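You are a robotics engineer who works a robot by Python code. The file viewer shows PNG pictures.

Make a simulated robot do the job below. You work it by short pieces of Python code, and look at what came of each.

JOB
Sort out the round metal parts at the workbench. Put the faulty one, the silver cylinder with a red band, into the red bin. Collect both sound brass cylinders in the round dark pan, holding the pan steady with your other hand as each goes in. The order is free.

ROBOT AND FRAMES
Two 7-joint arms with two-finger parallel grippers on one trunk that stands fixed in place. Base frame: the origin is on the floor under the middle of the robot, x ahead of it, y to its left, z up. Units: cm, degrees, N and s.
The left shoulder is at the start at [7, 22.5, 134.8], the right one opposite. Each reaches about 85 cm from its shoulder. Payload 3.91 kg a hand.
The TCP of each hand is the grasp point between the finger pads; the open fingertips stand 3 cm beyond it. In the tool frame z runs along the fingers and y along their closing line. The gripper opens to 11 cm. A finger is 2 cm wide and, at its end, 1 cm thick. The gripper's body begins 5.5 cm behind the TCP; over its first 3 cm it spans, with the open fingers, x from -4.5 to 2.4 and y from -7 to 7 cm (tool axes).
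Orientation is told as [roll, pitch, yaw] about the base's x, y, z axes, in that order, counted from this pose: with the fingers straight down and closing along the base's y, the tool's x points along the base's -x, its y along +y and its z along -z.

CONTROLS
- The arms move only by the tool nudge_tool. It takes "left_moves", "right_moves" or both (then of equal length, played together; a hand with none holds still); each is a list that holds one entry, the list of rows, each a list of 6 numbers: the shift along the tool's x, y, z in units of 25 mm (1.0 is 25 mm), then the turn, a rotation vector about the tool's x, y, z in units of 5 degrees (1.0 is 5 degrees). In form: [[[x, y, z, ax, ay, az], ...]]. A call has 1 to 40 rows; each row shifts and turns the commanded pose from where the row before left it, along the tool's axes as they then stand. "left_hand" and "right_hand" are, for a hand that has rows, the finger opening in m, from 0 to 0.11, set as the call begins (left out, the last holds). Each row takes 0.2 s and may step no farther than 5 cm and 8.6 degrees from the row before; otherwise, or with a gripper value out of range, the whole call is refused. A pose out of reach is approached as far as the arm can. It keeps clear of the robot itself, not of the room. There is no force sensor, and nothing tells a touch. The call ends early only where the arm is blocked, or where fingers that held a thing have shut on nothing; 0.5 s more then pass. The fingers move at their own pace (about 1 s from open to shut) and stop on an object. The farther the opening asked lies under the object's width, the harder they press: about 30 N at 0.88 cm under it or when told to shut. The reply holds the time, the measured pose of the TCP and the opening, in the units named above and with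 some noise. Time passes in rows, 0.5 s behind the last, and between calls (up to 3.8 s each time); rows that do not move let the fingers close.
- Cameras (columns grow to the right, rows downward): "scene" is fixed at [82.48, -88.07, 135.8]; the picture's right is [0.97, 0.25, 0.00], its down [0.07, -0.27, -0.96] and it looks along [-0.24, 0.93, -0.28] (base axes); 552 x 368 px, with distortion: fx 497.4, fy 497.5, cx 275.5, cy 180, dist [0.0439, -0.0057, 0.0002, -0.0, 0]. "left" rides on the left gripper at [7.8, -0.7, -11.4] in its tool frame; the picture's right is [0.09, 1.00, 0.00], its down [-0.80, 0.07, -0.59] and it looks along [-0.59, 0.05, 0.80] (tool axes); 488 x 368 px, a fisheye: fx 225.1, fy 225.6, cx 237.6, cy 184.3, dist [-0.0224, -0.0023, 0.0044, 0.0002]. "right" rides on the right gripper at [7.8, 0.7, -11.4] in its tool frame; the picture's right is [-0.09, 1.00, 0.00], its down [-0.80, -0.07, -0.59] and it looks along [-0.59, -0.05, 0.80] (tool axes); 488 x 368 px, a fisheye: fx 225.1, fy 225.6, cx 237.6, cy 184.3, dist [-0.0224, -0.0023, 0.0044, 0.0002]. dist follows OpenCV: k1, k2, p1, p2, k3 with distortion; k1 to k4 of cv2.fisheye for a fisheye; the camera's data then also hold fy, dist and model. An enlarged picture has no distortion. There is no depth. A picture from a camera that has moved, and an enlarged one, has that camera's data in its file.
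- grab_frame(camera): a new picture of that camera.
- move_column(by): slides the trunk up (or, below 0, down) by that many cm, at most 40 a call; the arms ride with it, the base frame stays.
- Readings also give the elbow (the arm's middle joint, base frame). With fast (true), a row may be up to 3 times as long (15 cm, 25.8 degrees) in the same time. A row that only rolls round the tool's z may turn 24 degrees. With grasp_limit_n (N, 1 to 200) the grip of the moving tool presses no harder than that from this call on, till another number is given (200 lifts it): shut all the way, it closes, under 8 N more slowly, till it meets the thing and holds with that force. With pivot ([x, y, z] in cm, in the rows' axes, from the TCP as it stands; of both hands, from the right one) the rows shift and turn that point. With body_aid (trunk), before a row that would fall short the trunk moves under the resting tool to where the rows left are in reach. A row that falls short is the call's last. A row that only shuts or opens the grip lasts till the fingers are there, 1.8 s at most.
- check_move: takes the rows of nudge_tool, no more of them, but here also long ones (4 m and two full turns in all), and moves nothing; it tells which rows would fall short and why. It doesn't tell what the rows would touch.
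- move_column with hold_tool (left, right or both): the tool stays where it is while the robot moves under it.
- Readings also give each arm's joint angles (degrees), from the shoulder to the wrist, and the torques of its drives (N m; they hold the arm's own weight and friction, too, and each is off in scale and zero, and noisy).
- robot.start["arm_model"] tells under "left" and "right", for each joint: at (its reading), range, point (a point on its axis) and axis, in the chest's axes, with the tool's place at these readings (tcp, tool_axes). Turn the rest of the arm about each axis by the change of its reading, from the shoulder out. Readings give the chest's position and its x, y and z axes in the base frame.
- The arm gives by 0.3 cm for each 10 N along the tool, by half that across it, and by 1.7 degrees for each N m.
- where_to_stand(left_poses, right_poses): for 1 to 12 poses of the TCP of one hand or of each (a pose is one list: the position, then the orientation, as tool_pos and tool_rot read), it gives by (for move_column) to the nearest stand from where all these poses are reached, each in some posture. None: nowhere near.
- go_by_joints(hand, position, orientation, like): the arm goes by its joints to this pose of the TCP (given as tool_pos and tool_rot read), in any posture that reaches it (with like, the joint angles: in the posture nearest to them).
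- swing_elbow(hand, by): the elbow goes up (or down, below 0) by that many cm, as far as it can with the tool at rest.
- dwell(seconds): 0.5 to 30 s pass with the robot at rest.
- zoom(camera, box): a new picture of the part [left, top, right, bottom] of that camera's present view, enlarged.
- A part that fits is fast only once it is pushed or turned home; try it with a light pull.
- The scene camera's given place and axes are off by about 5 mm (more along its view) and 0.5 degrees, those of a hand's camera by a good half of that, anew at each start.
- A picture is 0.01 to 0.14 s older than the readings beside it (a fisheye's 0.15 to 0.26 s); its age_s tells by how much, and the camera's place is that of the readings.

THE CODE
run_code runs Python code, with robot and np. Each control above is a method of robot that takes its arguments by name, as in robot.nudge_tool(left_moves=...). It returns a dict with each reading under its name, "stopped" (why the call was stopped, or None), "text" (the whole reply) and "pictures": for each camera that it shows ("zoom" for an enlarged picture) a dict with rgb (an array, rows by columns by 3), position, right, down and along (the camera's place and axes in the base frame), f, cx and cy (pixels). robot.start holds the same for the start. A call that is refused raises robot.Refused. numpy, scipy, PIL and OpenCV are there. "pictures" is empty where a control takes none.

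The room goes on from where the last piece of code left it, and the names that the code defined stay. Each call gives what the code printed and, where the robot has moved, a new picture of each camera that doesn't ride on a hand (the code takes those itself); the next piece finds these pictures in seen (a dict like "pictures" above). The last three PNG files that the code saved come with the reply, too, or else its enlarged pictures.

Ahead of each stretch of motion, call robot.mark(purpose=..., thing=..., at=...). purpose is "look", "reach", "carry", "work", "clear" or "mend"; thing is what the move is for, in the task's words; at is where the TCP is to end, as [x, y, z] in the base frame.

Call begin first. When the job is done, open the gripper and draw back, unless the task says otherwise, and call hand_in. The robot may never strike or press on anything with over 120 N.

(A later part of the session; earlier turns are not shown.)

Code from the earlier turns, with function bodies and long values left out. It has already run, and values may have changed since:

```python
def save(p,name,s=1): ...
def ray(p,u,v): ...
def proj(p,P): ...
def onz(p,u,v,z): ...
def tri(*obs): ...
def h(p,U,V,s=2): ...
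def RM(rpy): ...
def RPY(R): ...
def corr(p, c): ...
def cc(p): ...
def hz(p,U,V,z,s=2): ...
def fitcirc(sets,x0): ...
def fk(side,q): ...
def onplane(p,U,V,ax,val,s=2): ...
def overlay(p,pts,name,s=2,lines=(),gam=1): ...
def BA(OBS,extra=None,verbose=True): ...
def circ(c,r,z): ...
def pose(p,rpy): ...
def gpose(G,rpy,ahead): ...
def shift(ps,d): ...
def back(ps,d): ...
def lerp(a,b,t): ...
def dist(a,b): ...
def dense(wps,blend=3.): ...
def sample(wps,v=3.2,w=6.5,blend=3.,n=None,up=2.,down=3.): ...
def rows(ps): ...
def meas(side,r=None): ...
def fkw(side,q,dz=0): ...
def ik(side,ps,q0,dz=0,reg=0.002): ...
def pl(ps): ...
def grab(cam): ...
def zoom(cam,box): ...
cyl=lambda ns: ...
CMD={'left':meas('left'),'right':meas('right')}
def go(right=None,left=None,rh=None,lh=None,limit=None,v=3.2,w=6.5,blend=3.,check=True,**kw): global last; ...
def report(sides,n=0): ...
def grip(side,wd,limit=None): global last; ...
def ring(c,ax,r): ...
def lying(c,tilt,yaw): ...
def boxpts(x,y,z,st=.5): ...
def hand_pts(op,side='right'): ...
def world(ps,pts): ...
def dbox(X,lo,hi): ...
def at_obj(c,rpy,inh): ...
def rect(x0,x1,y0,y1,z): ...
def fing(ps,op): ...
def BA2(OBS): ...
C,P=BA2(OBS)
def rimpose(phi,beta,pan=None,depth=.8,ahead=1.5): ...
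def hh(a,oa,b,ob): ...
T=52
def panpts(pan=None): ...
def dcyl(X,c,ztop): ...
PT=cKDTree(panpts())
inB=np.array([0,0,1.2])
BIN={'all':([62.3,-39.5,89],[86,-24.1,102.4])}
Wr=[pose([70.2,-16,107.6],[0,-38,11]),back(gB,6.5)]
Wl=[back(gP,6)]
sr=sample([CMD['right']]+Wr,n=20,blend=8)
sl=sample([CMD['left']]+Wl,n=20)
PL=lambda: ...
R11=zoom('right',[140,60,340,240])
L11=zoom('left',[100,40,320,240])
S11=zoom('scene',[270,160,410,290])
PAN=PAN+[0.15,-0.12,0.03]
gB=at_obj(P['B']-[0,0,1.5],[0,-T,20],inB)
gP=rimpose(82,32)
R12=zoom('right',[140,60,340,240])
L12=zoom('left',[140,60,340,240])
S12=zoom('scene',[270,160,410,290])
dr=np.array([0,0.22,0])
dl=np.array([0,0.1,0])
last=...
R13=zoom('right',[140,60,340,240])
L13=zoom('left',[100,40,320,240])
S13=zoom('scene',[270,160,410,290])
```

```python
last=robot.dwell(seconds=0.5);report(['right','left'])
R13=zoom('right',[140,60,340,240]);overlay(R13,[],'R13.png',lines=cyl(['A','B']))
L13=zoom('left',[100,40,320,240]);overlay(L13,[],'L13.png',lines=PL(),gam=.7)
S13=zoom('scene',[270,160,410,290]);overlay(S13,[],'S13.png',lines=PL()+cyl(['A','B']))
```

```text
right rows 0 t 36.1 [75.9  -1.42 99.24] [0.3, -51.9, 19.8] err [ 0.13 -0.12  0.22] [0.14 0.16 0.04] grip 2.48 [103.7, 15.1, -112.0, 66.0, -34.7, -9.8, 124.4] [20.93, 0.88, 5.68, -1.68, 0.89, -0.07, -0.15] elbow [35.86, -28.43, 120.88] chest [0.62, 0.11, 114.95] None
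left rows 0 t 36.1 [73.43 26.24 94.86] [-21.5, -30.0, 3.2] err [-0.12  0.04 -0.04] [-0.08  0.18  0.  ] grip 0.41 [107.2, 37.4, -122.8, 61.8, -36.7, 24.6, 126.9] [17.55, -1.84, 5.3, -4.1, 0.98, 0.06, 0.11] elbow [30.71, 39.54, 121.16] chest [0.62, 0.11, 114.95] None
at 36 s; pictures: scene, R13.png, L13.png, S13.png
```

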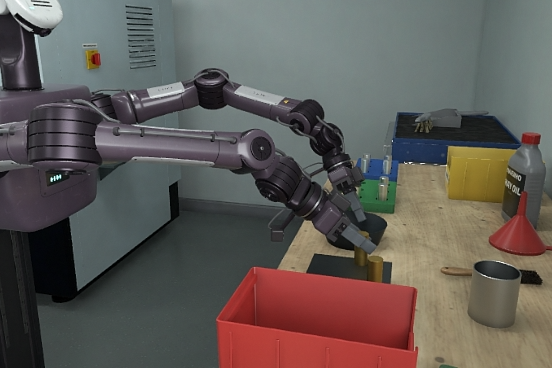

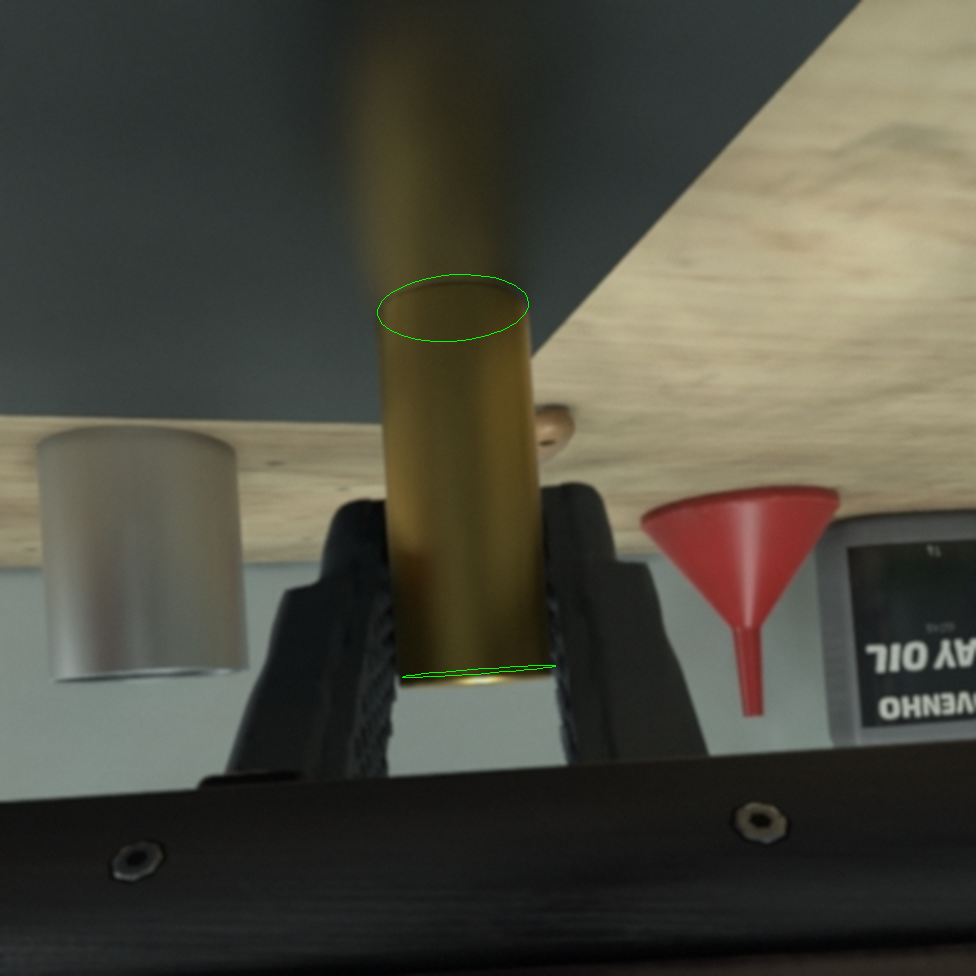

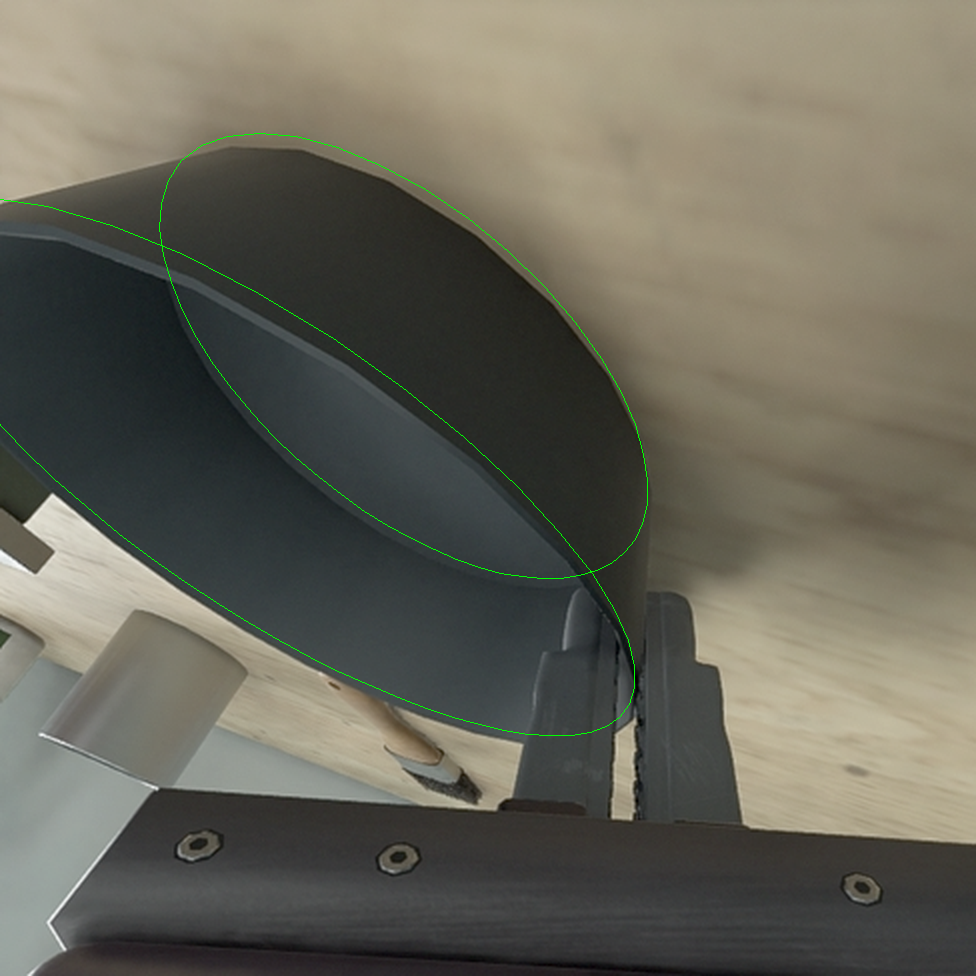

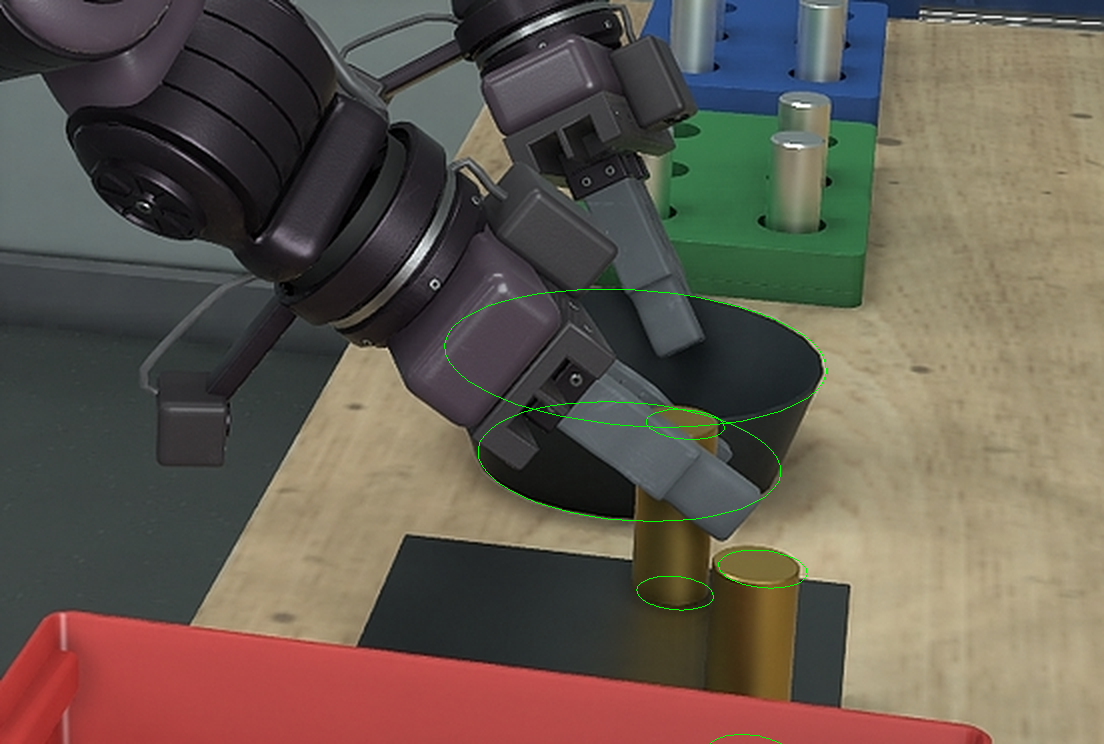

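```python
YW=32
u=np.array([np.cos(np.radians(YW)),np.sin(np.radians(YW))]);v=np.array([-u[1],u[0]])
PC=np.array([73.25,18.72])
q1=PC+2.0*u-1.8*v;q2=PC-2.7*u-0.6*v
GB=np.array([76.55,-1.12,98.28]);in1=CMD['right'][1].T@(GB-CMD['right'][0]);print(in1)
p1=at_obj([*q1,GB[2]-3.58],[0,-T,YW],in1)
W=[shift(CMD['right'],[-.3,0,4]),shift(p1,[0,0,7.3]),shift(p1,[0,0,2.0])]
sr=sample([CMD['right']]+W,1.0,blend=[3,2.5])
print('hands',min(hh(CMD['left'],.5,p,2.5) for p in sr),hh(CMD['left'],.5,p1,4.2))
cylp=np.concatenate([circ([0,0],1.25,z) for z in np.arange(-4.5,1.6,.5)])
print('cyl-pan',min(PT.query(world(p,in1[None])+cylp)[0].min() for p in sr),'finger-pan',PT.query(world(p1,hand_pts(4.2)))[0].min())
robot.mark(purpose='carry',thing='first brass cylinder into the round dark pan, held steady by the left hand',at=pl(p1)[:3])
go(right=W,v=2.0,blend=[3,2.5],up=4,down=6)
R14=zoom('right',[120,40,360,240]);overlay(R14,[],'R14.png',lines=PL()+[circ(q1,1.25,z) for z in (92.2,98.2)],gam=.7)
L14=zoom('left',[80,60,280,240]);overlay(L14,[],'L14.png',lines=[circ(q1,1.25,z) for z in (90.2,92.2,98.2)],gam=.7)
S14=zoom('scene',[290,170,410,270]);overlay(S14,[],'S14.png',lines=PL()+[circ(q1,1.25,z) for z in (92.2,98.2)])
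```

```text
[ 0.09 -0.1   1.08]
hands 2.3257133092051885 1.846040136266624
cyl-pan 2.2544315562918626 finger-pan 0.6380051612122118
right rows 19 t 40.9 [75.15 17.72 97.68] [0.1, -51.8, 31.9] err [-0.02 -0.2   0.24] [-0.05  0.2  -0.02] grip 2.48 [95.1, -17.5, -111.3, 28.9, -33.2, 2.7, 116.4] [24.28, 0.57, 3.24, -2.38, 1.91, -0.47, -0.21] elbow [34.9, -11.67, 116.7] chest [0.77, 0.11, 115.02] None
at 41 s; pictures: scene, R14.png, L14.png, S14.png
```

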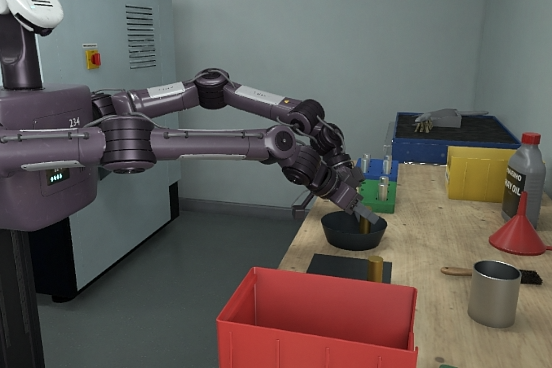

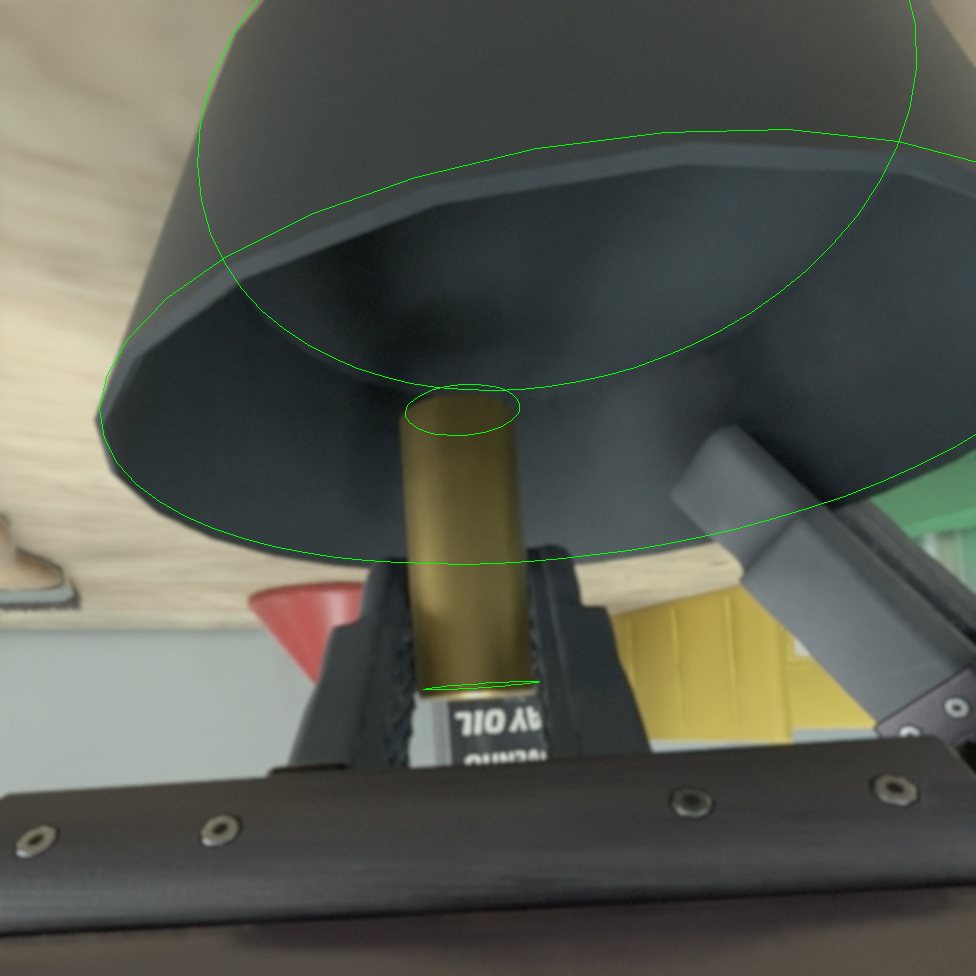

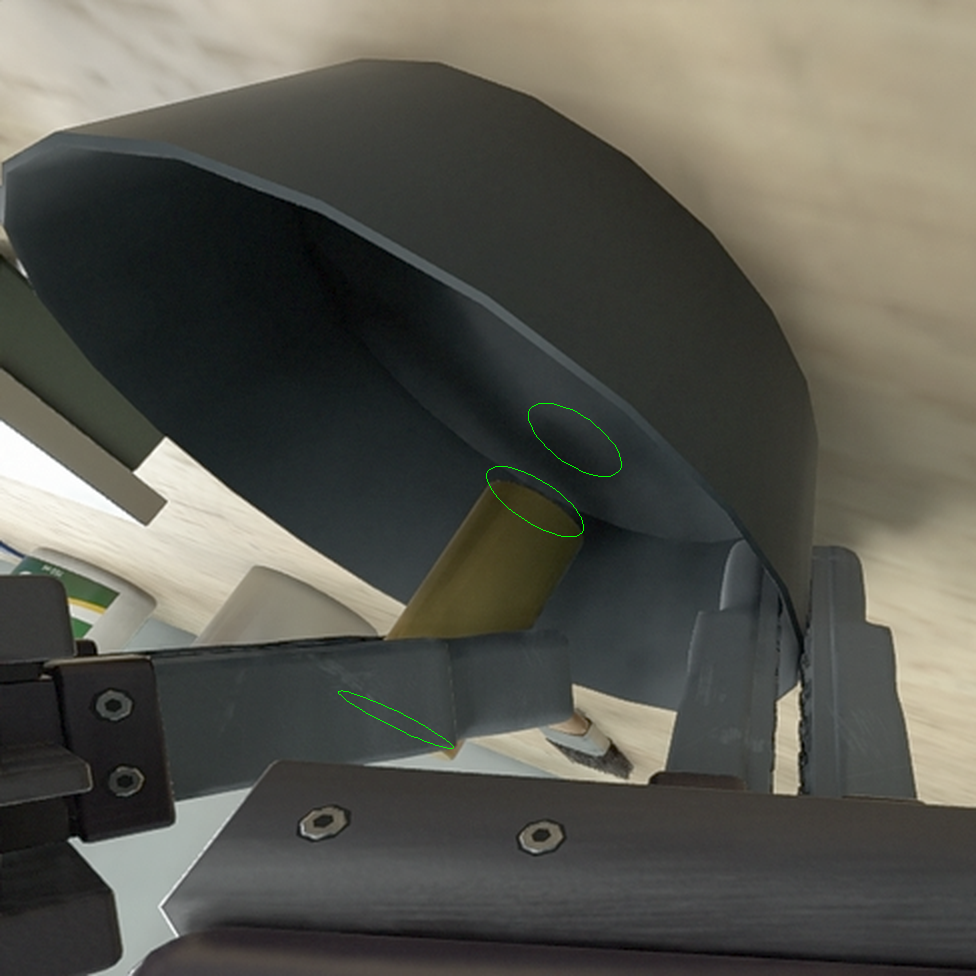

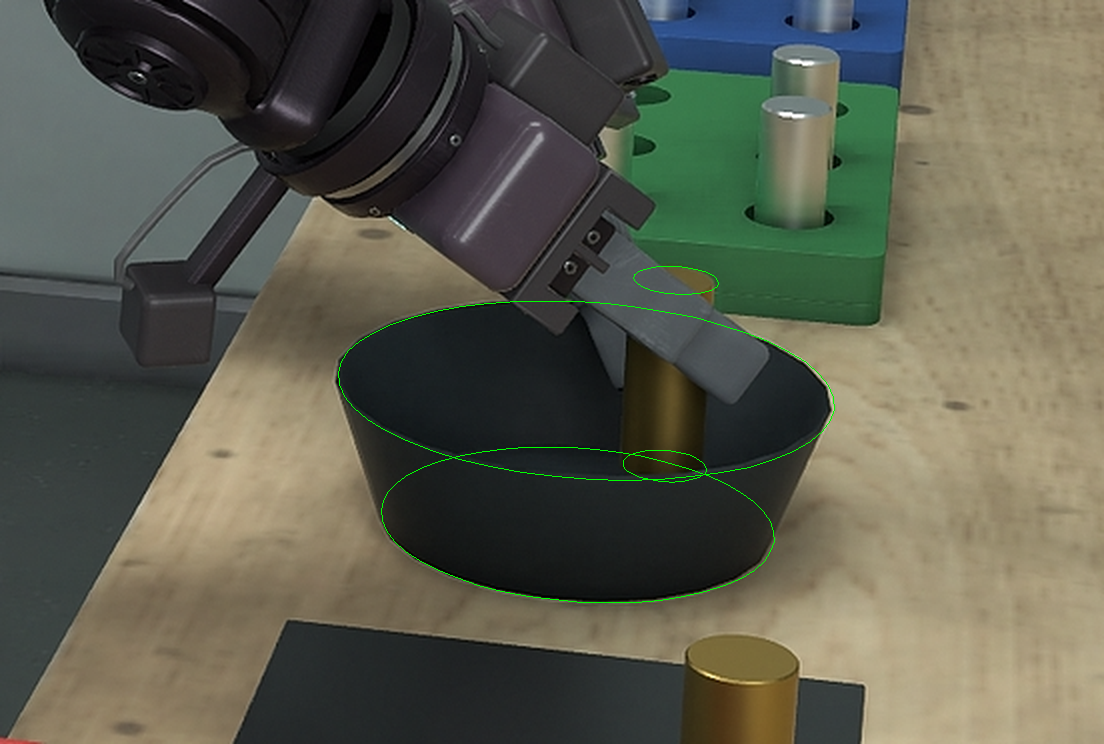

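```python
q1=q1+[-0.15,0.15];p1=at_obj([*q1,GB[2]-3.62],[0,-T,YW],in1)
go(right=[p1],v=0.7);report(['left'])
L15=zoom('left',[130,90,270,210]);overlay(L15,[],'L15.png',lines=[circ(q1,1.25,z) for z in (90.2,96.2)],gam=.55)
R15=zoom('right',[120,40,360,240]);overlay(R15,[],'R15.png',gam=.7)
```

```text
right rows 6 t 42.3 [75.03 18.16 95.63] [0.1, -51.8, 31.9] err [0.01 0.09 0.23] [-0.05  0.2  -0.02] grip 2.48 [92.8, -18.0, -111.6, 28.0, -31.8, 1.6, 115.6] [24.09, 1.14, 2.78, -2.16, 1.81, -0.33, -0.18] elbow [35.07, -11.42, 115.6] chest [0.77, 0.13, 115.02] None
left rows 0 t 42.3 [73.47 26.22 94.86] [-21.7, -29.9, 3.2] err [-0.08  0.02 -0.04] [-0.26  0.27 -0.1 ] grip 0.42 [107.1, 37.3, -122.7, 61.7, -36.8, 24.6, 126.9] [17.43, -2.09, 5.64, -3.74, 1.08, 0.15, 0.1] elbow [31.08, 39.53, 121.21] chest [0.77, 0.13, 115.02] None
at 42 s; pictures: scene, L15.png, R15.png
```

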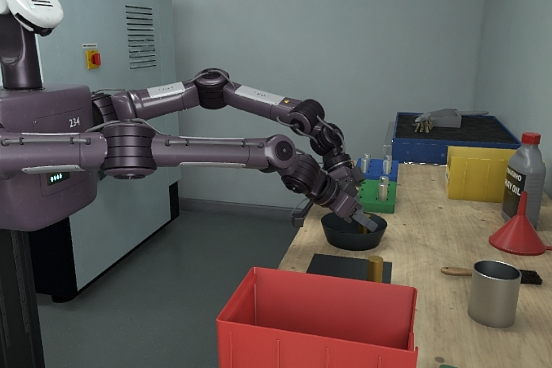

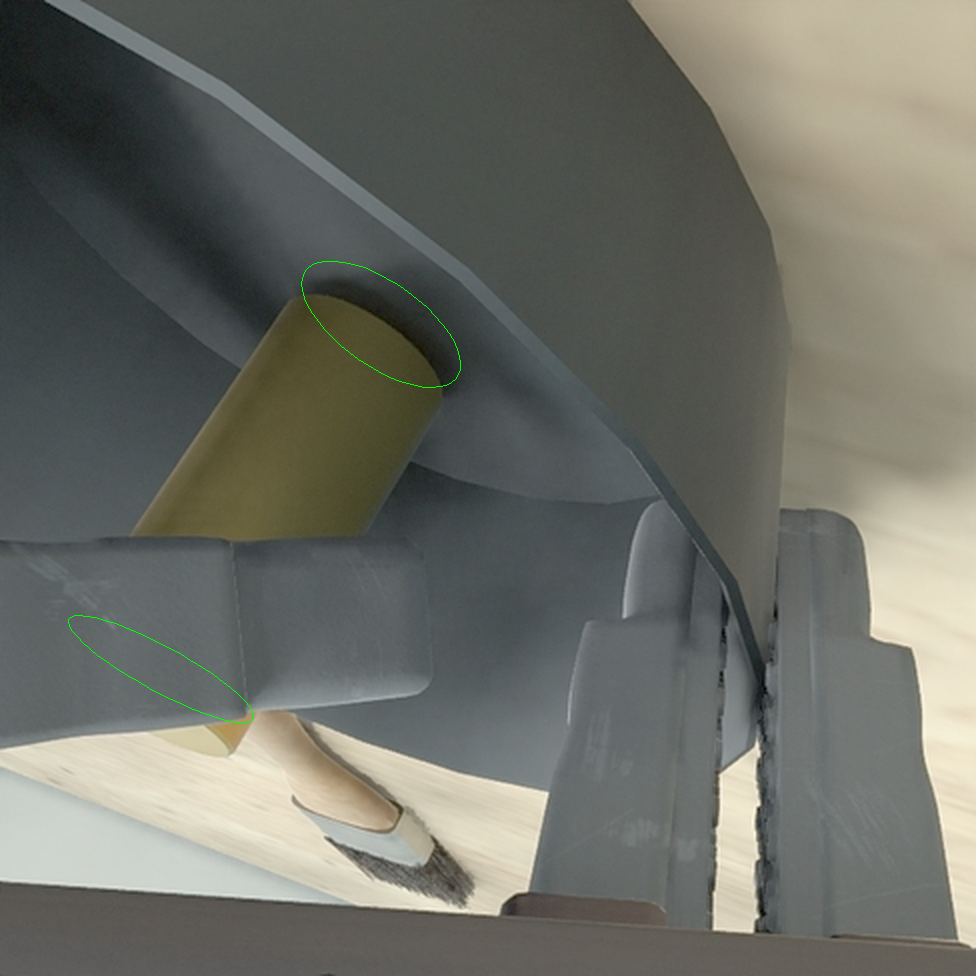

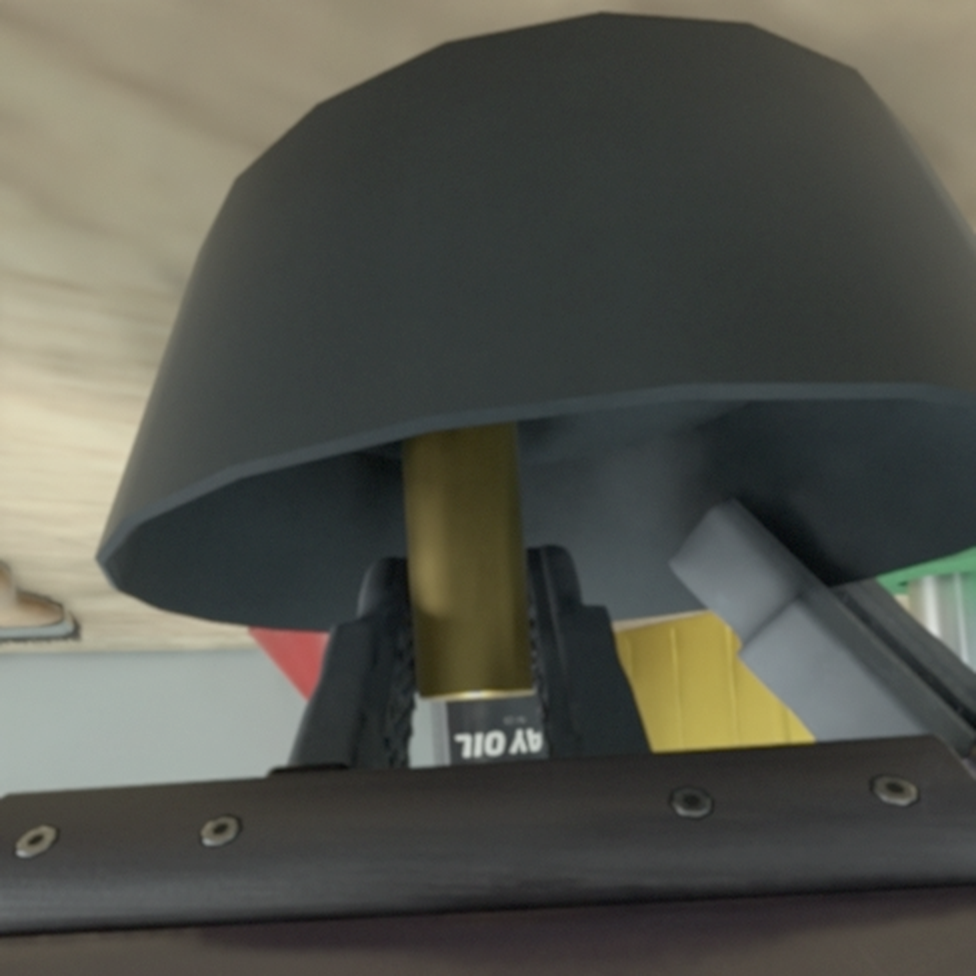

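```python
p1=shift(p1,[0,0,-.25]);go(right=[p1],v=0.2)
L16=zoom('left',[130,90,270,210]);overlay(L16,[],'L16.png',lines=[circ(q1,1.25,z) for z in (90.2,96.2)],gam=.55)
```

```text
right rows 4 t 43.5 [75.01 18.11 95.62] [0.2, -52.0, 31.9] err [-0.01  0.04  0.47] [0.1  0.07 0.06] grip 2.48 [92.6, -17.8, -111.5, 28.3, -31.5, 1.4, 115.4] [19.12, 2.07, 1.63, -1.11, 0.24, -0.2, -0.19] elbow [34.87, -11.54, 115.58] chest [0.51, 0.2, 114.83] None
at 43 s; pictures: scene, L16.png
```

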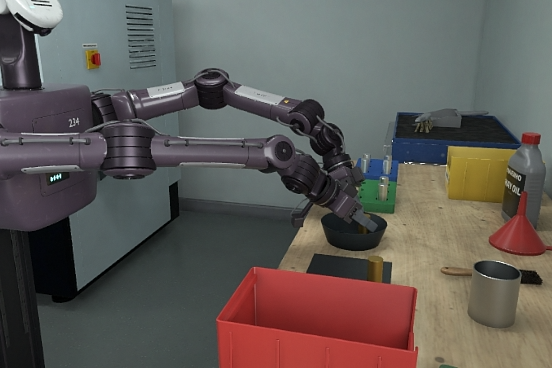

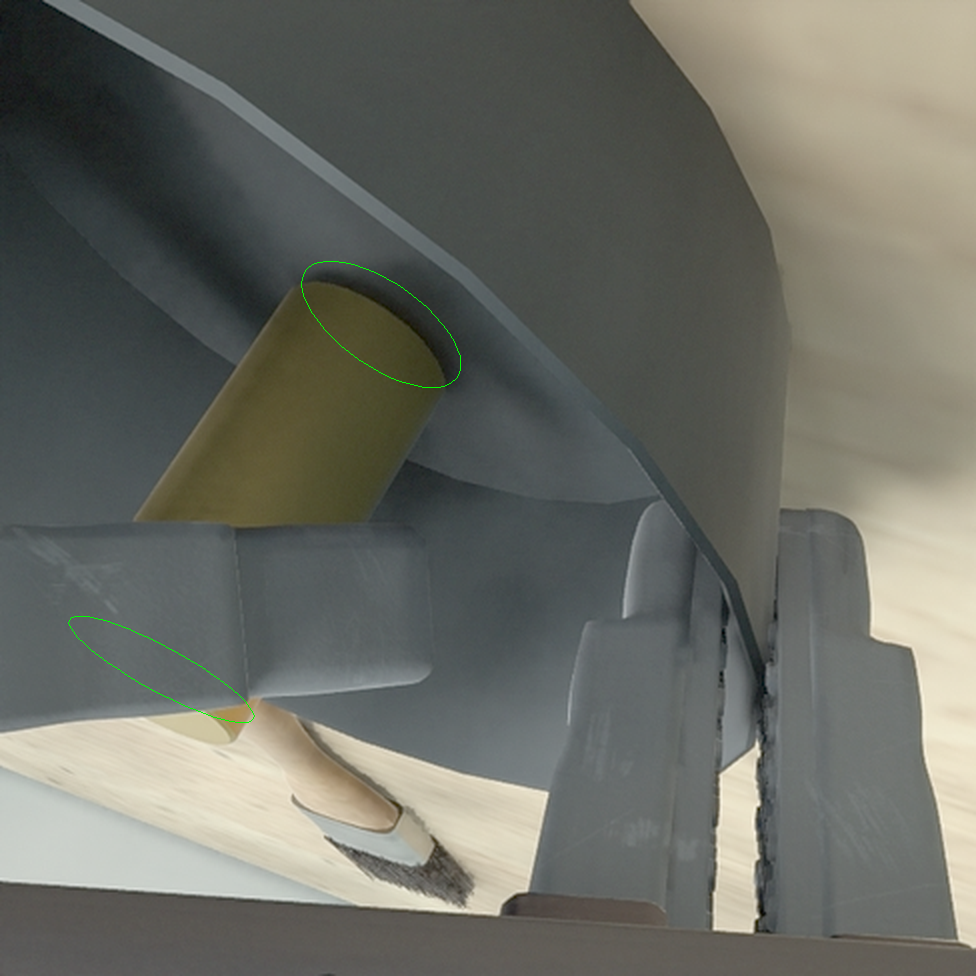

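```python
out1=shift(back(p1,4.5),[0,0,2.2])
sr=sample([p1,out1],.5)
print(min(hh(CMD['left'],.5,p,4.3) for p in sr),min(PT.query(world(p,hand_pts(4.3)))[0].min() for p in sr))
robot.mark(purpose='clear',thing='first brass cylinder in the round dark pan',at=pl(out1)[:3])
grip('right',0.043)
if last['right_grip_width']>4:
    go(right=[out1],v=1.3,up=3,down=2)
L17=zoom('left',[80,60,280,240]);overlay(L17,[],'L17.png',lines=[circ(q1,1.25,z) for z in (90.2,96.2)],gam=.7)
S17=zoom('scene',[290,170,410,290]);overlay(S17,[],'S17.png',lines=PL()+[circ(q1,1.25,z) for z in (96.2,)]+cyl(['A']))
```

```text
1.7179914282204916 0.6874263734591608
right rows 0 t 44.4 [75.14 17.87 95.3 ] [0.2, -51.9, 32.0] err [ 0.12 -0.2   0.15] [0.05 0.15 0.16] grip 4.27 [92.3, -17.8, -111.6, 28.2, -31.3, 1.3, 115.3] [23.31, 1.31, 2.76, -1.42, 1.61, -0.35, -0.2] elbow [35.11, -11.61, 115.04] chest [0.72, 0.22, 114.96] None
right rows 7 t 46.9 [ 72.19  16.08 100.29] [0.2, -51.9, 32.0] err [ 0.17 -0.11  0.17] [0.05 0.15 0.16] grip 4.27 [102.1, -6.3, -109.3, 51.3, -35.5, -4.5, 122.8] [22.14, 3.1, 4.95, -1.85, 1.44, -0.49, -0.23] elbow [36.21, -17.35, 120.24] chest [0.62, 0.15, 114.71] None
at 47 s; pictures: scene, L17.png, S17.png
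```

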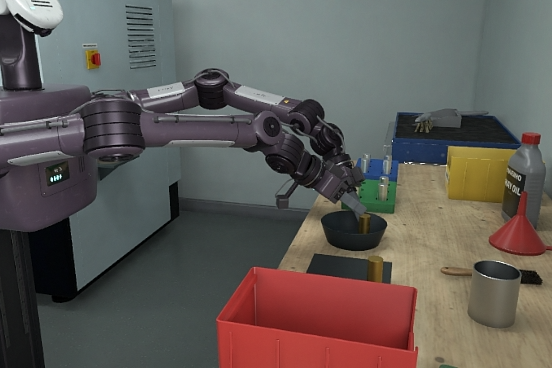

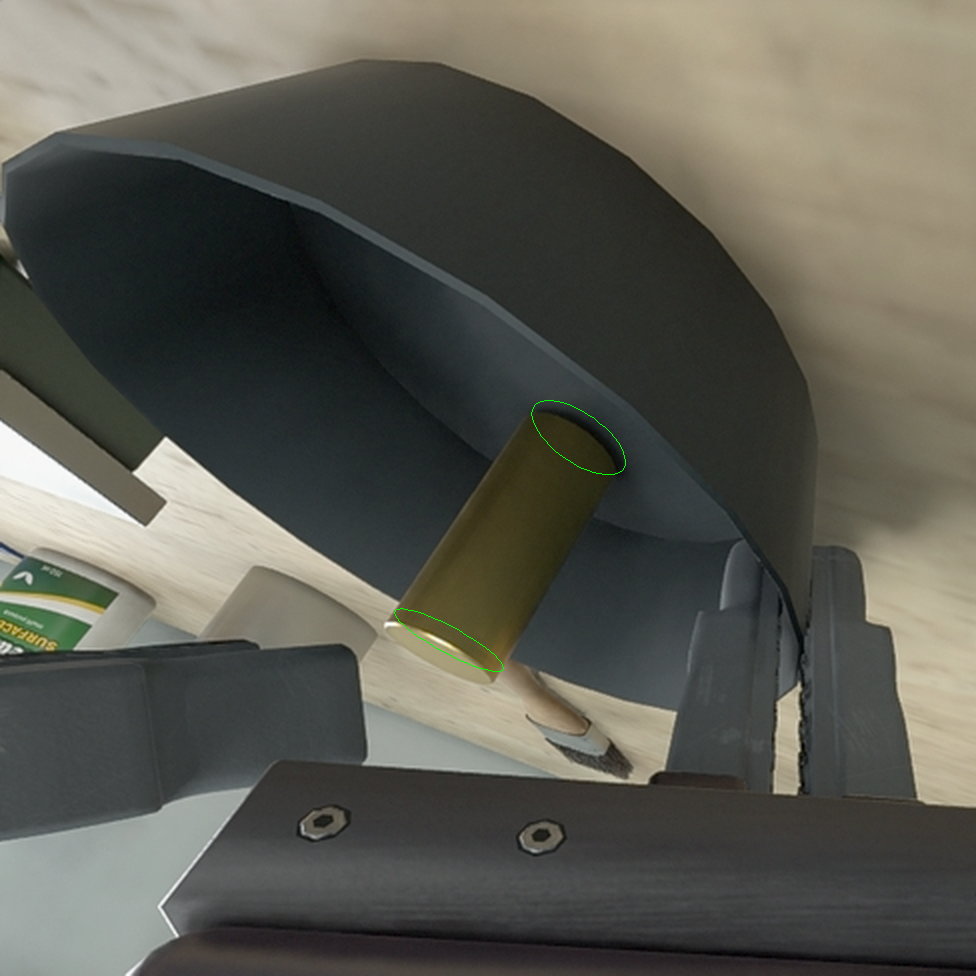

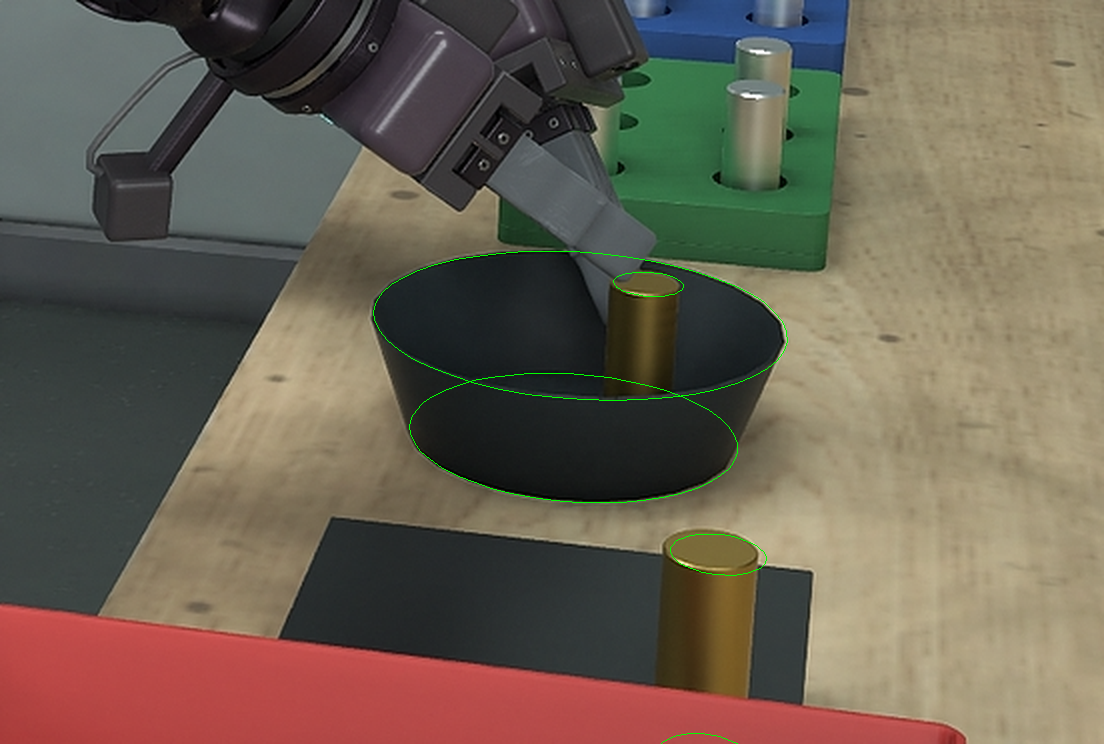

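```python
P['A']=np.array([79.65,-11.35,99.78])
gA=at_obj(P['A']-[0,0,1.5],[0,-T,10],inB)
W=[pose([72.3,2,103],[0,-T,21]),back(gA,6.5)]
sr=sample([CMD['right']]+W,1.0,blend=8)
print(min(dcyl(world(p,hand_pts(7.5)),P['A'],99.8) for p in sr),min(dcyl(world(p,hand_pts(7.5)),q1,96.3) for p in sr),min(dbox(world(p,hand_pts(7.5)),*BIN['all']) for p in sr+[gA]),min(hh(CMD['left'],.5,p,7.5) for p in sr))
robot.mark(purpose='reach',thing='second brass cylinder',at=pl(gA)[:3])
go(right=W,rh=0.075,v=2.6,blend=8,up=4,down=5)
R18=zoom('right',[140,60,340,240]);overlay(R18,[],'R18.png',lines=cyl(['A']))
S18=zoom('scene',[290,170,410,290]);overlay(S18,[],'S18.png',lines=PL()+cyl(['A']))
```

```text
2.2704542664900087 3.2501690099598344 5.702900927043192 1.9175668202619096
right rows 16 t 50.8 [ 73.8  -12.37 103.2 ] [0.1, -51.8, 9.8] err [0.13 0.03 0.18] [ 0.03  0.21 -0.12] grip 7.46 [110.4, 30.7, -111.8, 80.2, -41.7, -14.6, 129.2] [21.32, -0.76, 7.46, -2.26, 1.2, -0.39, -0.21] elbow [32.42, -35.99, 123.36] chest [0.65, 0.19, 115.02] None
at 51 s; pictures: scene, R18.png, S18.png
```

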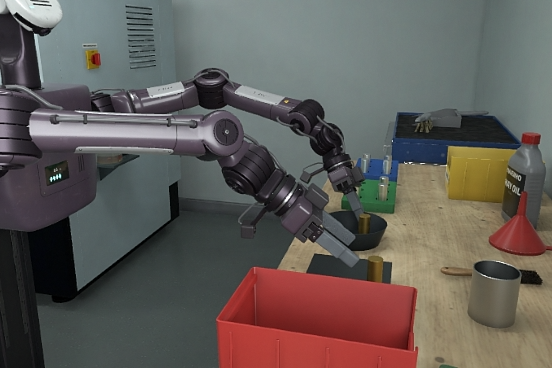

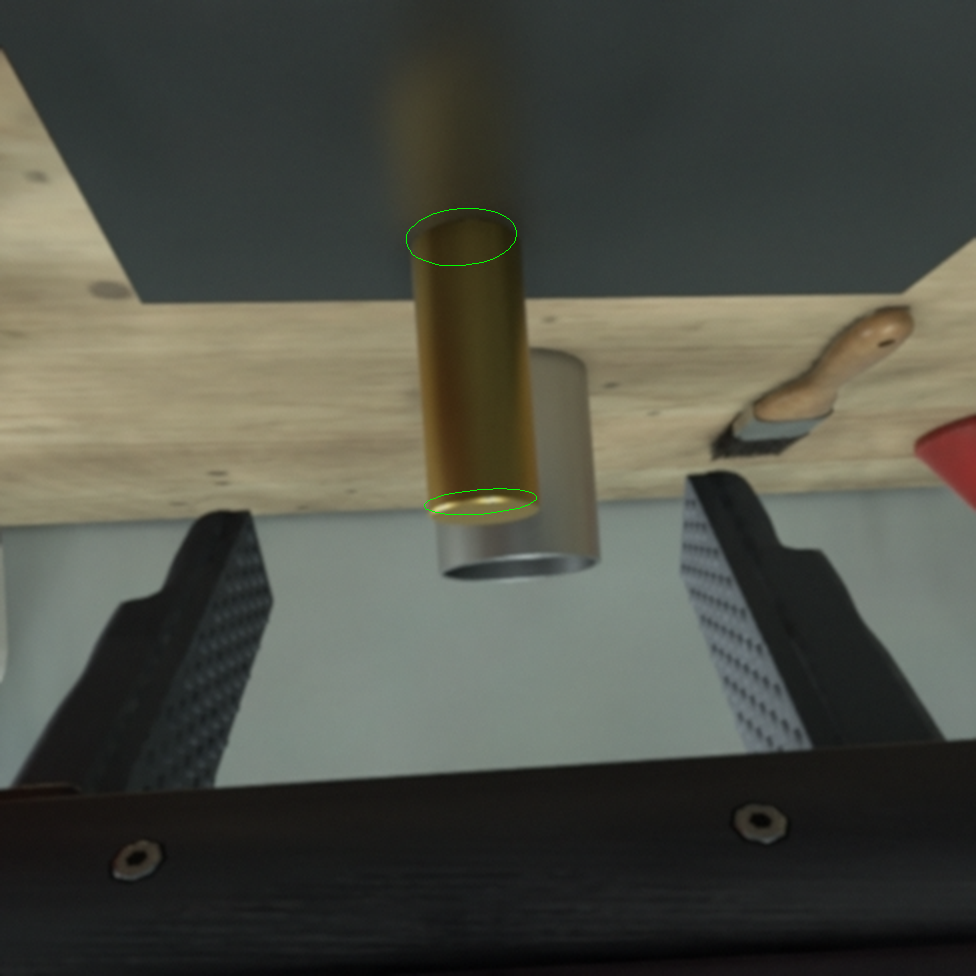

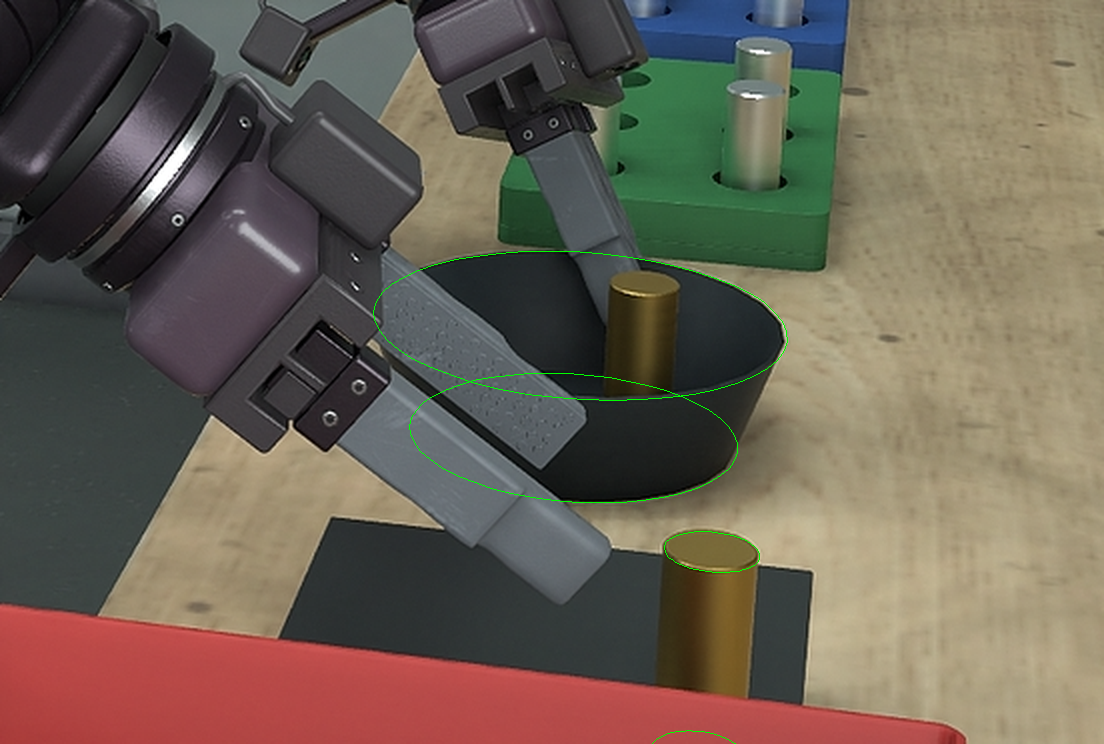

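```python
gA=at_obj(P['A']+[0,0.08,-1.4],[0,-T,10],np.array([0,0,1.3]))
go(right=[gA],v=1.0,up=2,down=3)
R19=zoom('right',[140,60,340,240]);overlay(R19,[],'R19.png',lines=cyl(['A']))
S19=zoom('scene',[290,170,410,290]);overlay(S19,[],'S19.png',lines=PL()+cyl(['A']))
```

```text
right rows 9 t 53.0 [ 78.69 -11.54  99.33] [0.1, -51.8, 9.9] err [ 0.05 -0.09  0.15] [ 0.03  0.21 -0.02] grip 7.46 [103.1, 22.2, -112.2, 63.9, -36.2, -11.1, 124.0] [23.01, -0.23, 6.48, -2.01, 1.45, -0.25, -0.22] elbow [34.9, -32.19, 121.0] chest [0.68, 0.19, 115.02] None
at 53 s; pictures: scene, R19.png, S19.png
```

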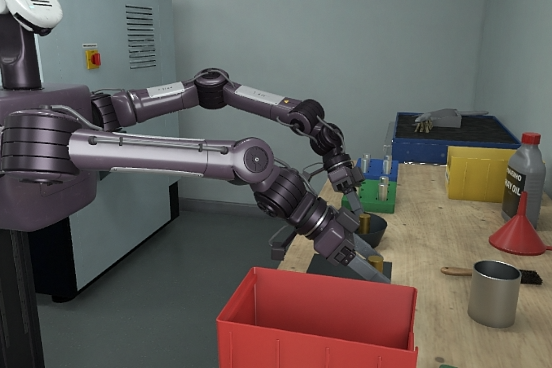

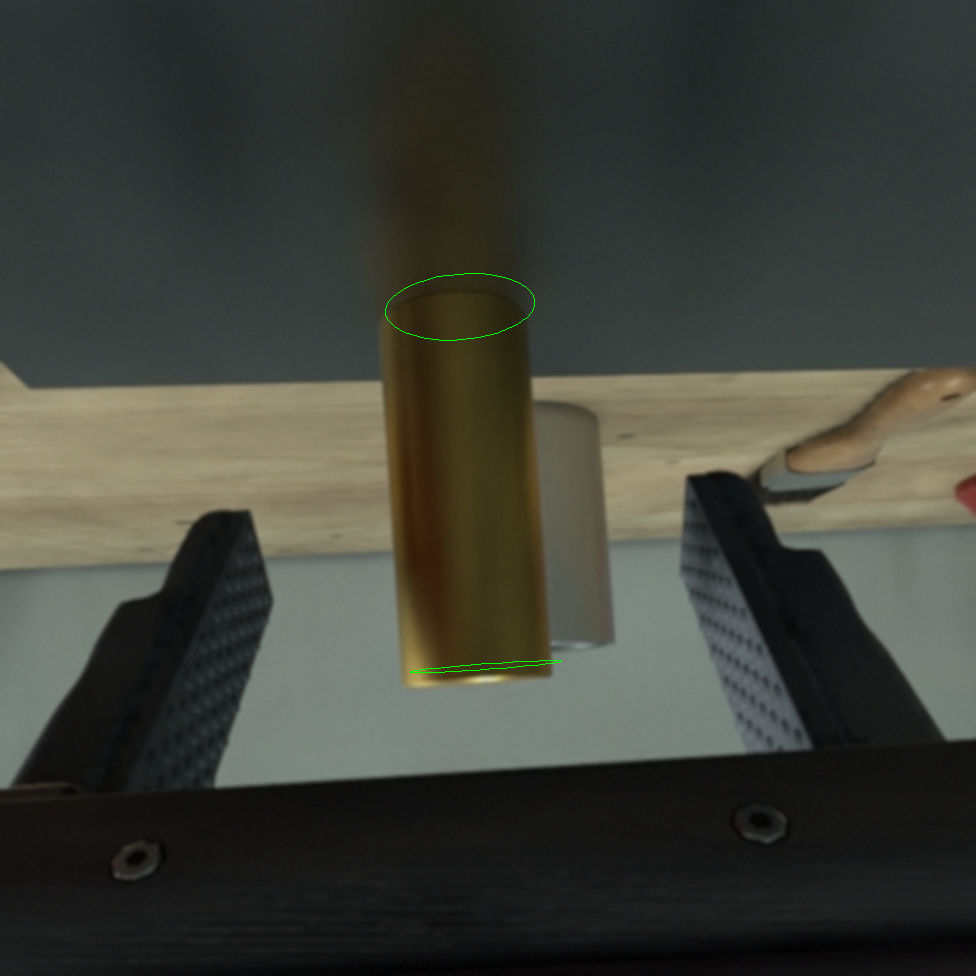

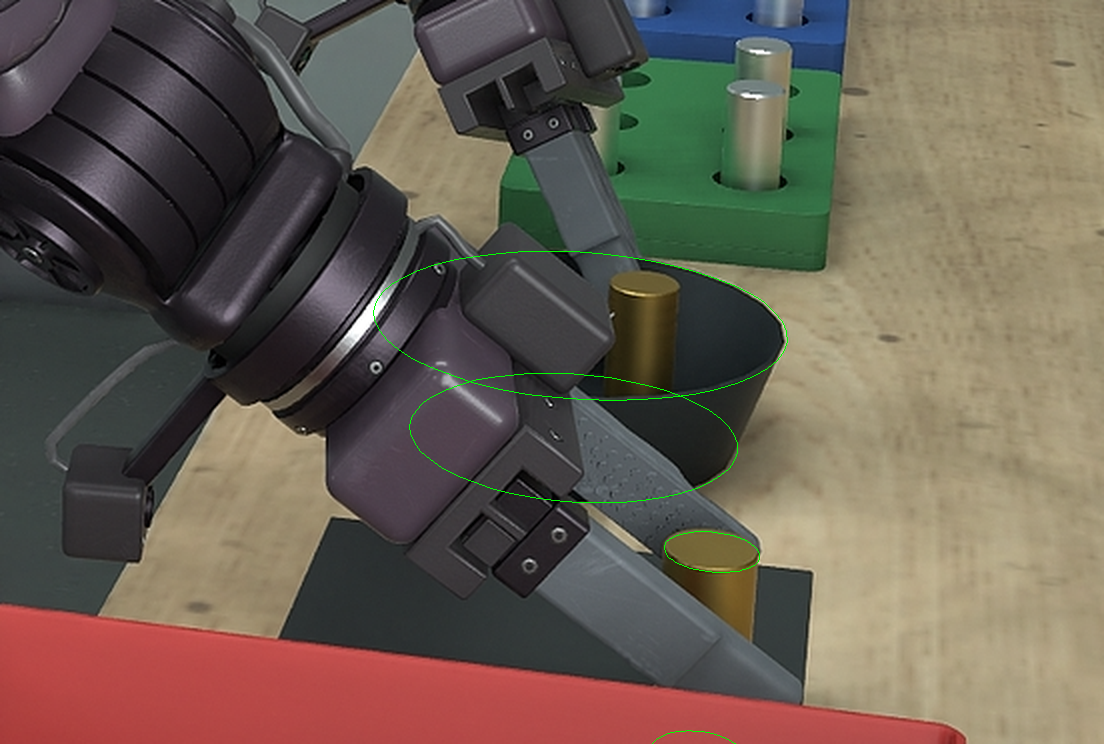

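```python
grip('right',0.0,20);report(['left'])
R20=zoom('right',[140,60,340,240]);overlay(R20,[],'R20.png',lines=cyl(['A']))
GA=P['A']+[0,0.05,-1.4];in2=CMD['right'][1].T@(GA-CMD['right'][0]);print(in2)
q2=PC-2.7*u-0.5*v
p2=at_obj([*q2,GA[2]-3.82],[0,-T,YW],in2)
W=[shift(CMD['right'],[-.5,0.3,4.2]),shift(p2,[0,0,7.6]),shift(p2,[0,0,2.3])]
sr=sample([CMD['right']]+W,1.0,blend=[3,2.5])
print('hands',min(hh(CMD['left'],.5,p,2.5) for p in sr),hh(CMD['left'],.5,p2,4.2))
print('cyl-pan',min(PT.query(world(p,in2[None])+cylp)[0].min() for p in sr+[p2]),'finger-pan',PT.query(world(p2,hand_pts(4.2)))[0].min(),'finger-cyl1',min(dcyl(world(p,hand_pts(2.5)),q1,96.3) for p in sr+[p2]))
```

```text
right rows 0 t 55.5 [ 78.65 -11.54  99.34] [0.3, -51.6, 9.9] err [ 0.01 -0.09  0.16] [0.11 0.43 0.14] grip 2.46 [104.1, 21.9, -113.9, 64.1, -35.6, -10.1, 125.3] [23.01, 0.84, 6.45, -2.12, 1.13, -0.44, -0.26] elbow [34.69, -32.01, 120.85] chest [0.7, 0.15, 114.84] None
left rows 0 t 55.5 [73.46 26.19 94.86] [-21.6, -29.9, 3.2] err [-0.09 -0.01 -0.04] [-0.17  0.28 -0.05] grip 0.42 [107.1, 37.3, -122.7, 61.5, -36.9, 24.8, 126.8] [17.41, -1.39, 5.74, -3.43, 0.94, 0.16, 0.16] elbow [30.85, 39.49, 120.86] chest [0.7, 0.15, 114.84] None
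[ 0.   -0.03  1.3 ]
hands 3.4724281074546632 4.170548607814842
cyl-pan 1.7573805026005367 finger-pan 0.8875021703834208 finger-cyl1 1.4447928826749497
at 55 s; pictures: scene, R20.png
```

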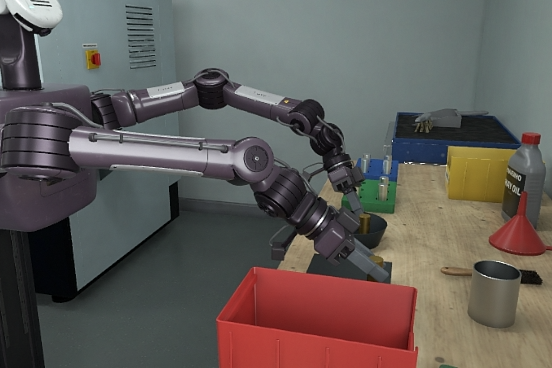

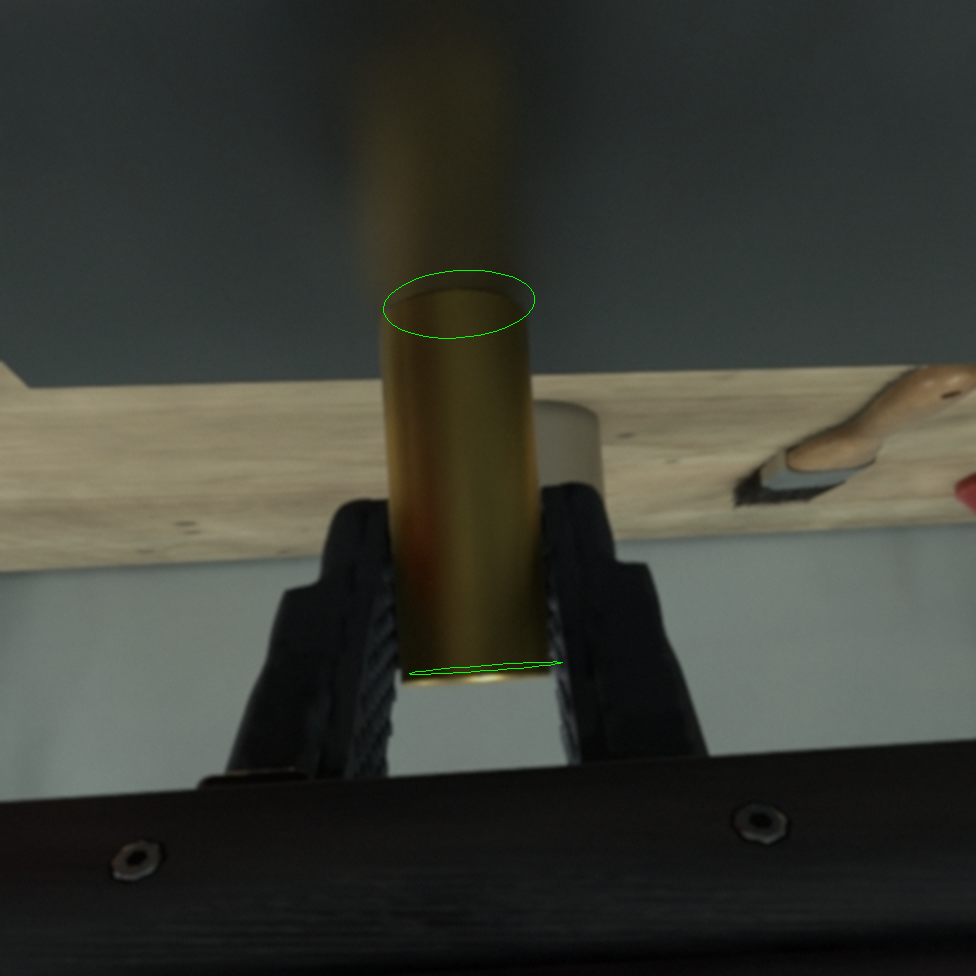

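```python
robot.mark(purpose='carry',thing='second brass cylinder into the round dark pan, held steady by the left hand',at=pl(p2)[:3])
go(right=W,v=2.2,blend=[3,2.5],up=4,down=7);report(['left'])
LL=[circ(q2,1.25,z) for z in (92.4,98.4)]+[circ(q1,1.25,96.25)]
R21=zoom('right',[120,40,360,240]);overlay(R21,[],'R21.png',lines=PL()+LL,gam=.7)
L21=zoom('left',[60,40,280,240]);overlay(L21,[],'L21.png',lines=LL,gam=.7)
S21=zoom('scene',[290,170,410,270]);overlay(S21,[],'S21.png',lines=PL()+LL)
```

```text
right rows 22 t 60.7 [70.36 16.33 97.83] [0.6, -51.8, 31.1] err [ 0.01 -0.02  0.17] [ 0.21  0.36 -0.43] grip 2.44 [100.3, -4.6, -109.4, 56.7, -34.5, -9.2, 124.3] [23.55, 1.49, 6.65, -2.28, 1.76, -0.62, -0.22] elbow [36.03, -18.06, 119.62] chest [0.63, 0.16, 114.95] None
left rows 0 t 60.7 [73.47 26.21 94.85] [-21.6, -29.9, 3.2] err [-0.08  0.01 -0.05] [-0.17  0.28 -0.05] grip 0.42 [107.1, 37.3, -122.6, 61.6, -36.9, 24.7, 126.8] [17.71, -1.6, 5.62, -3.88, 0.91, 0.11, 0.2] elbow [31.02, 39.21, 121.25] chest [0.63, 0.16, 114.95] None
at 61 s; pictures: scene, R21.png, L21.png, S21.png
```

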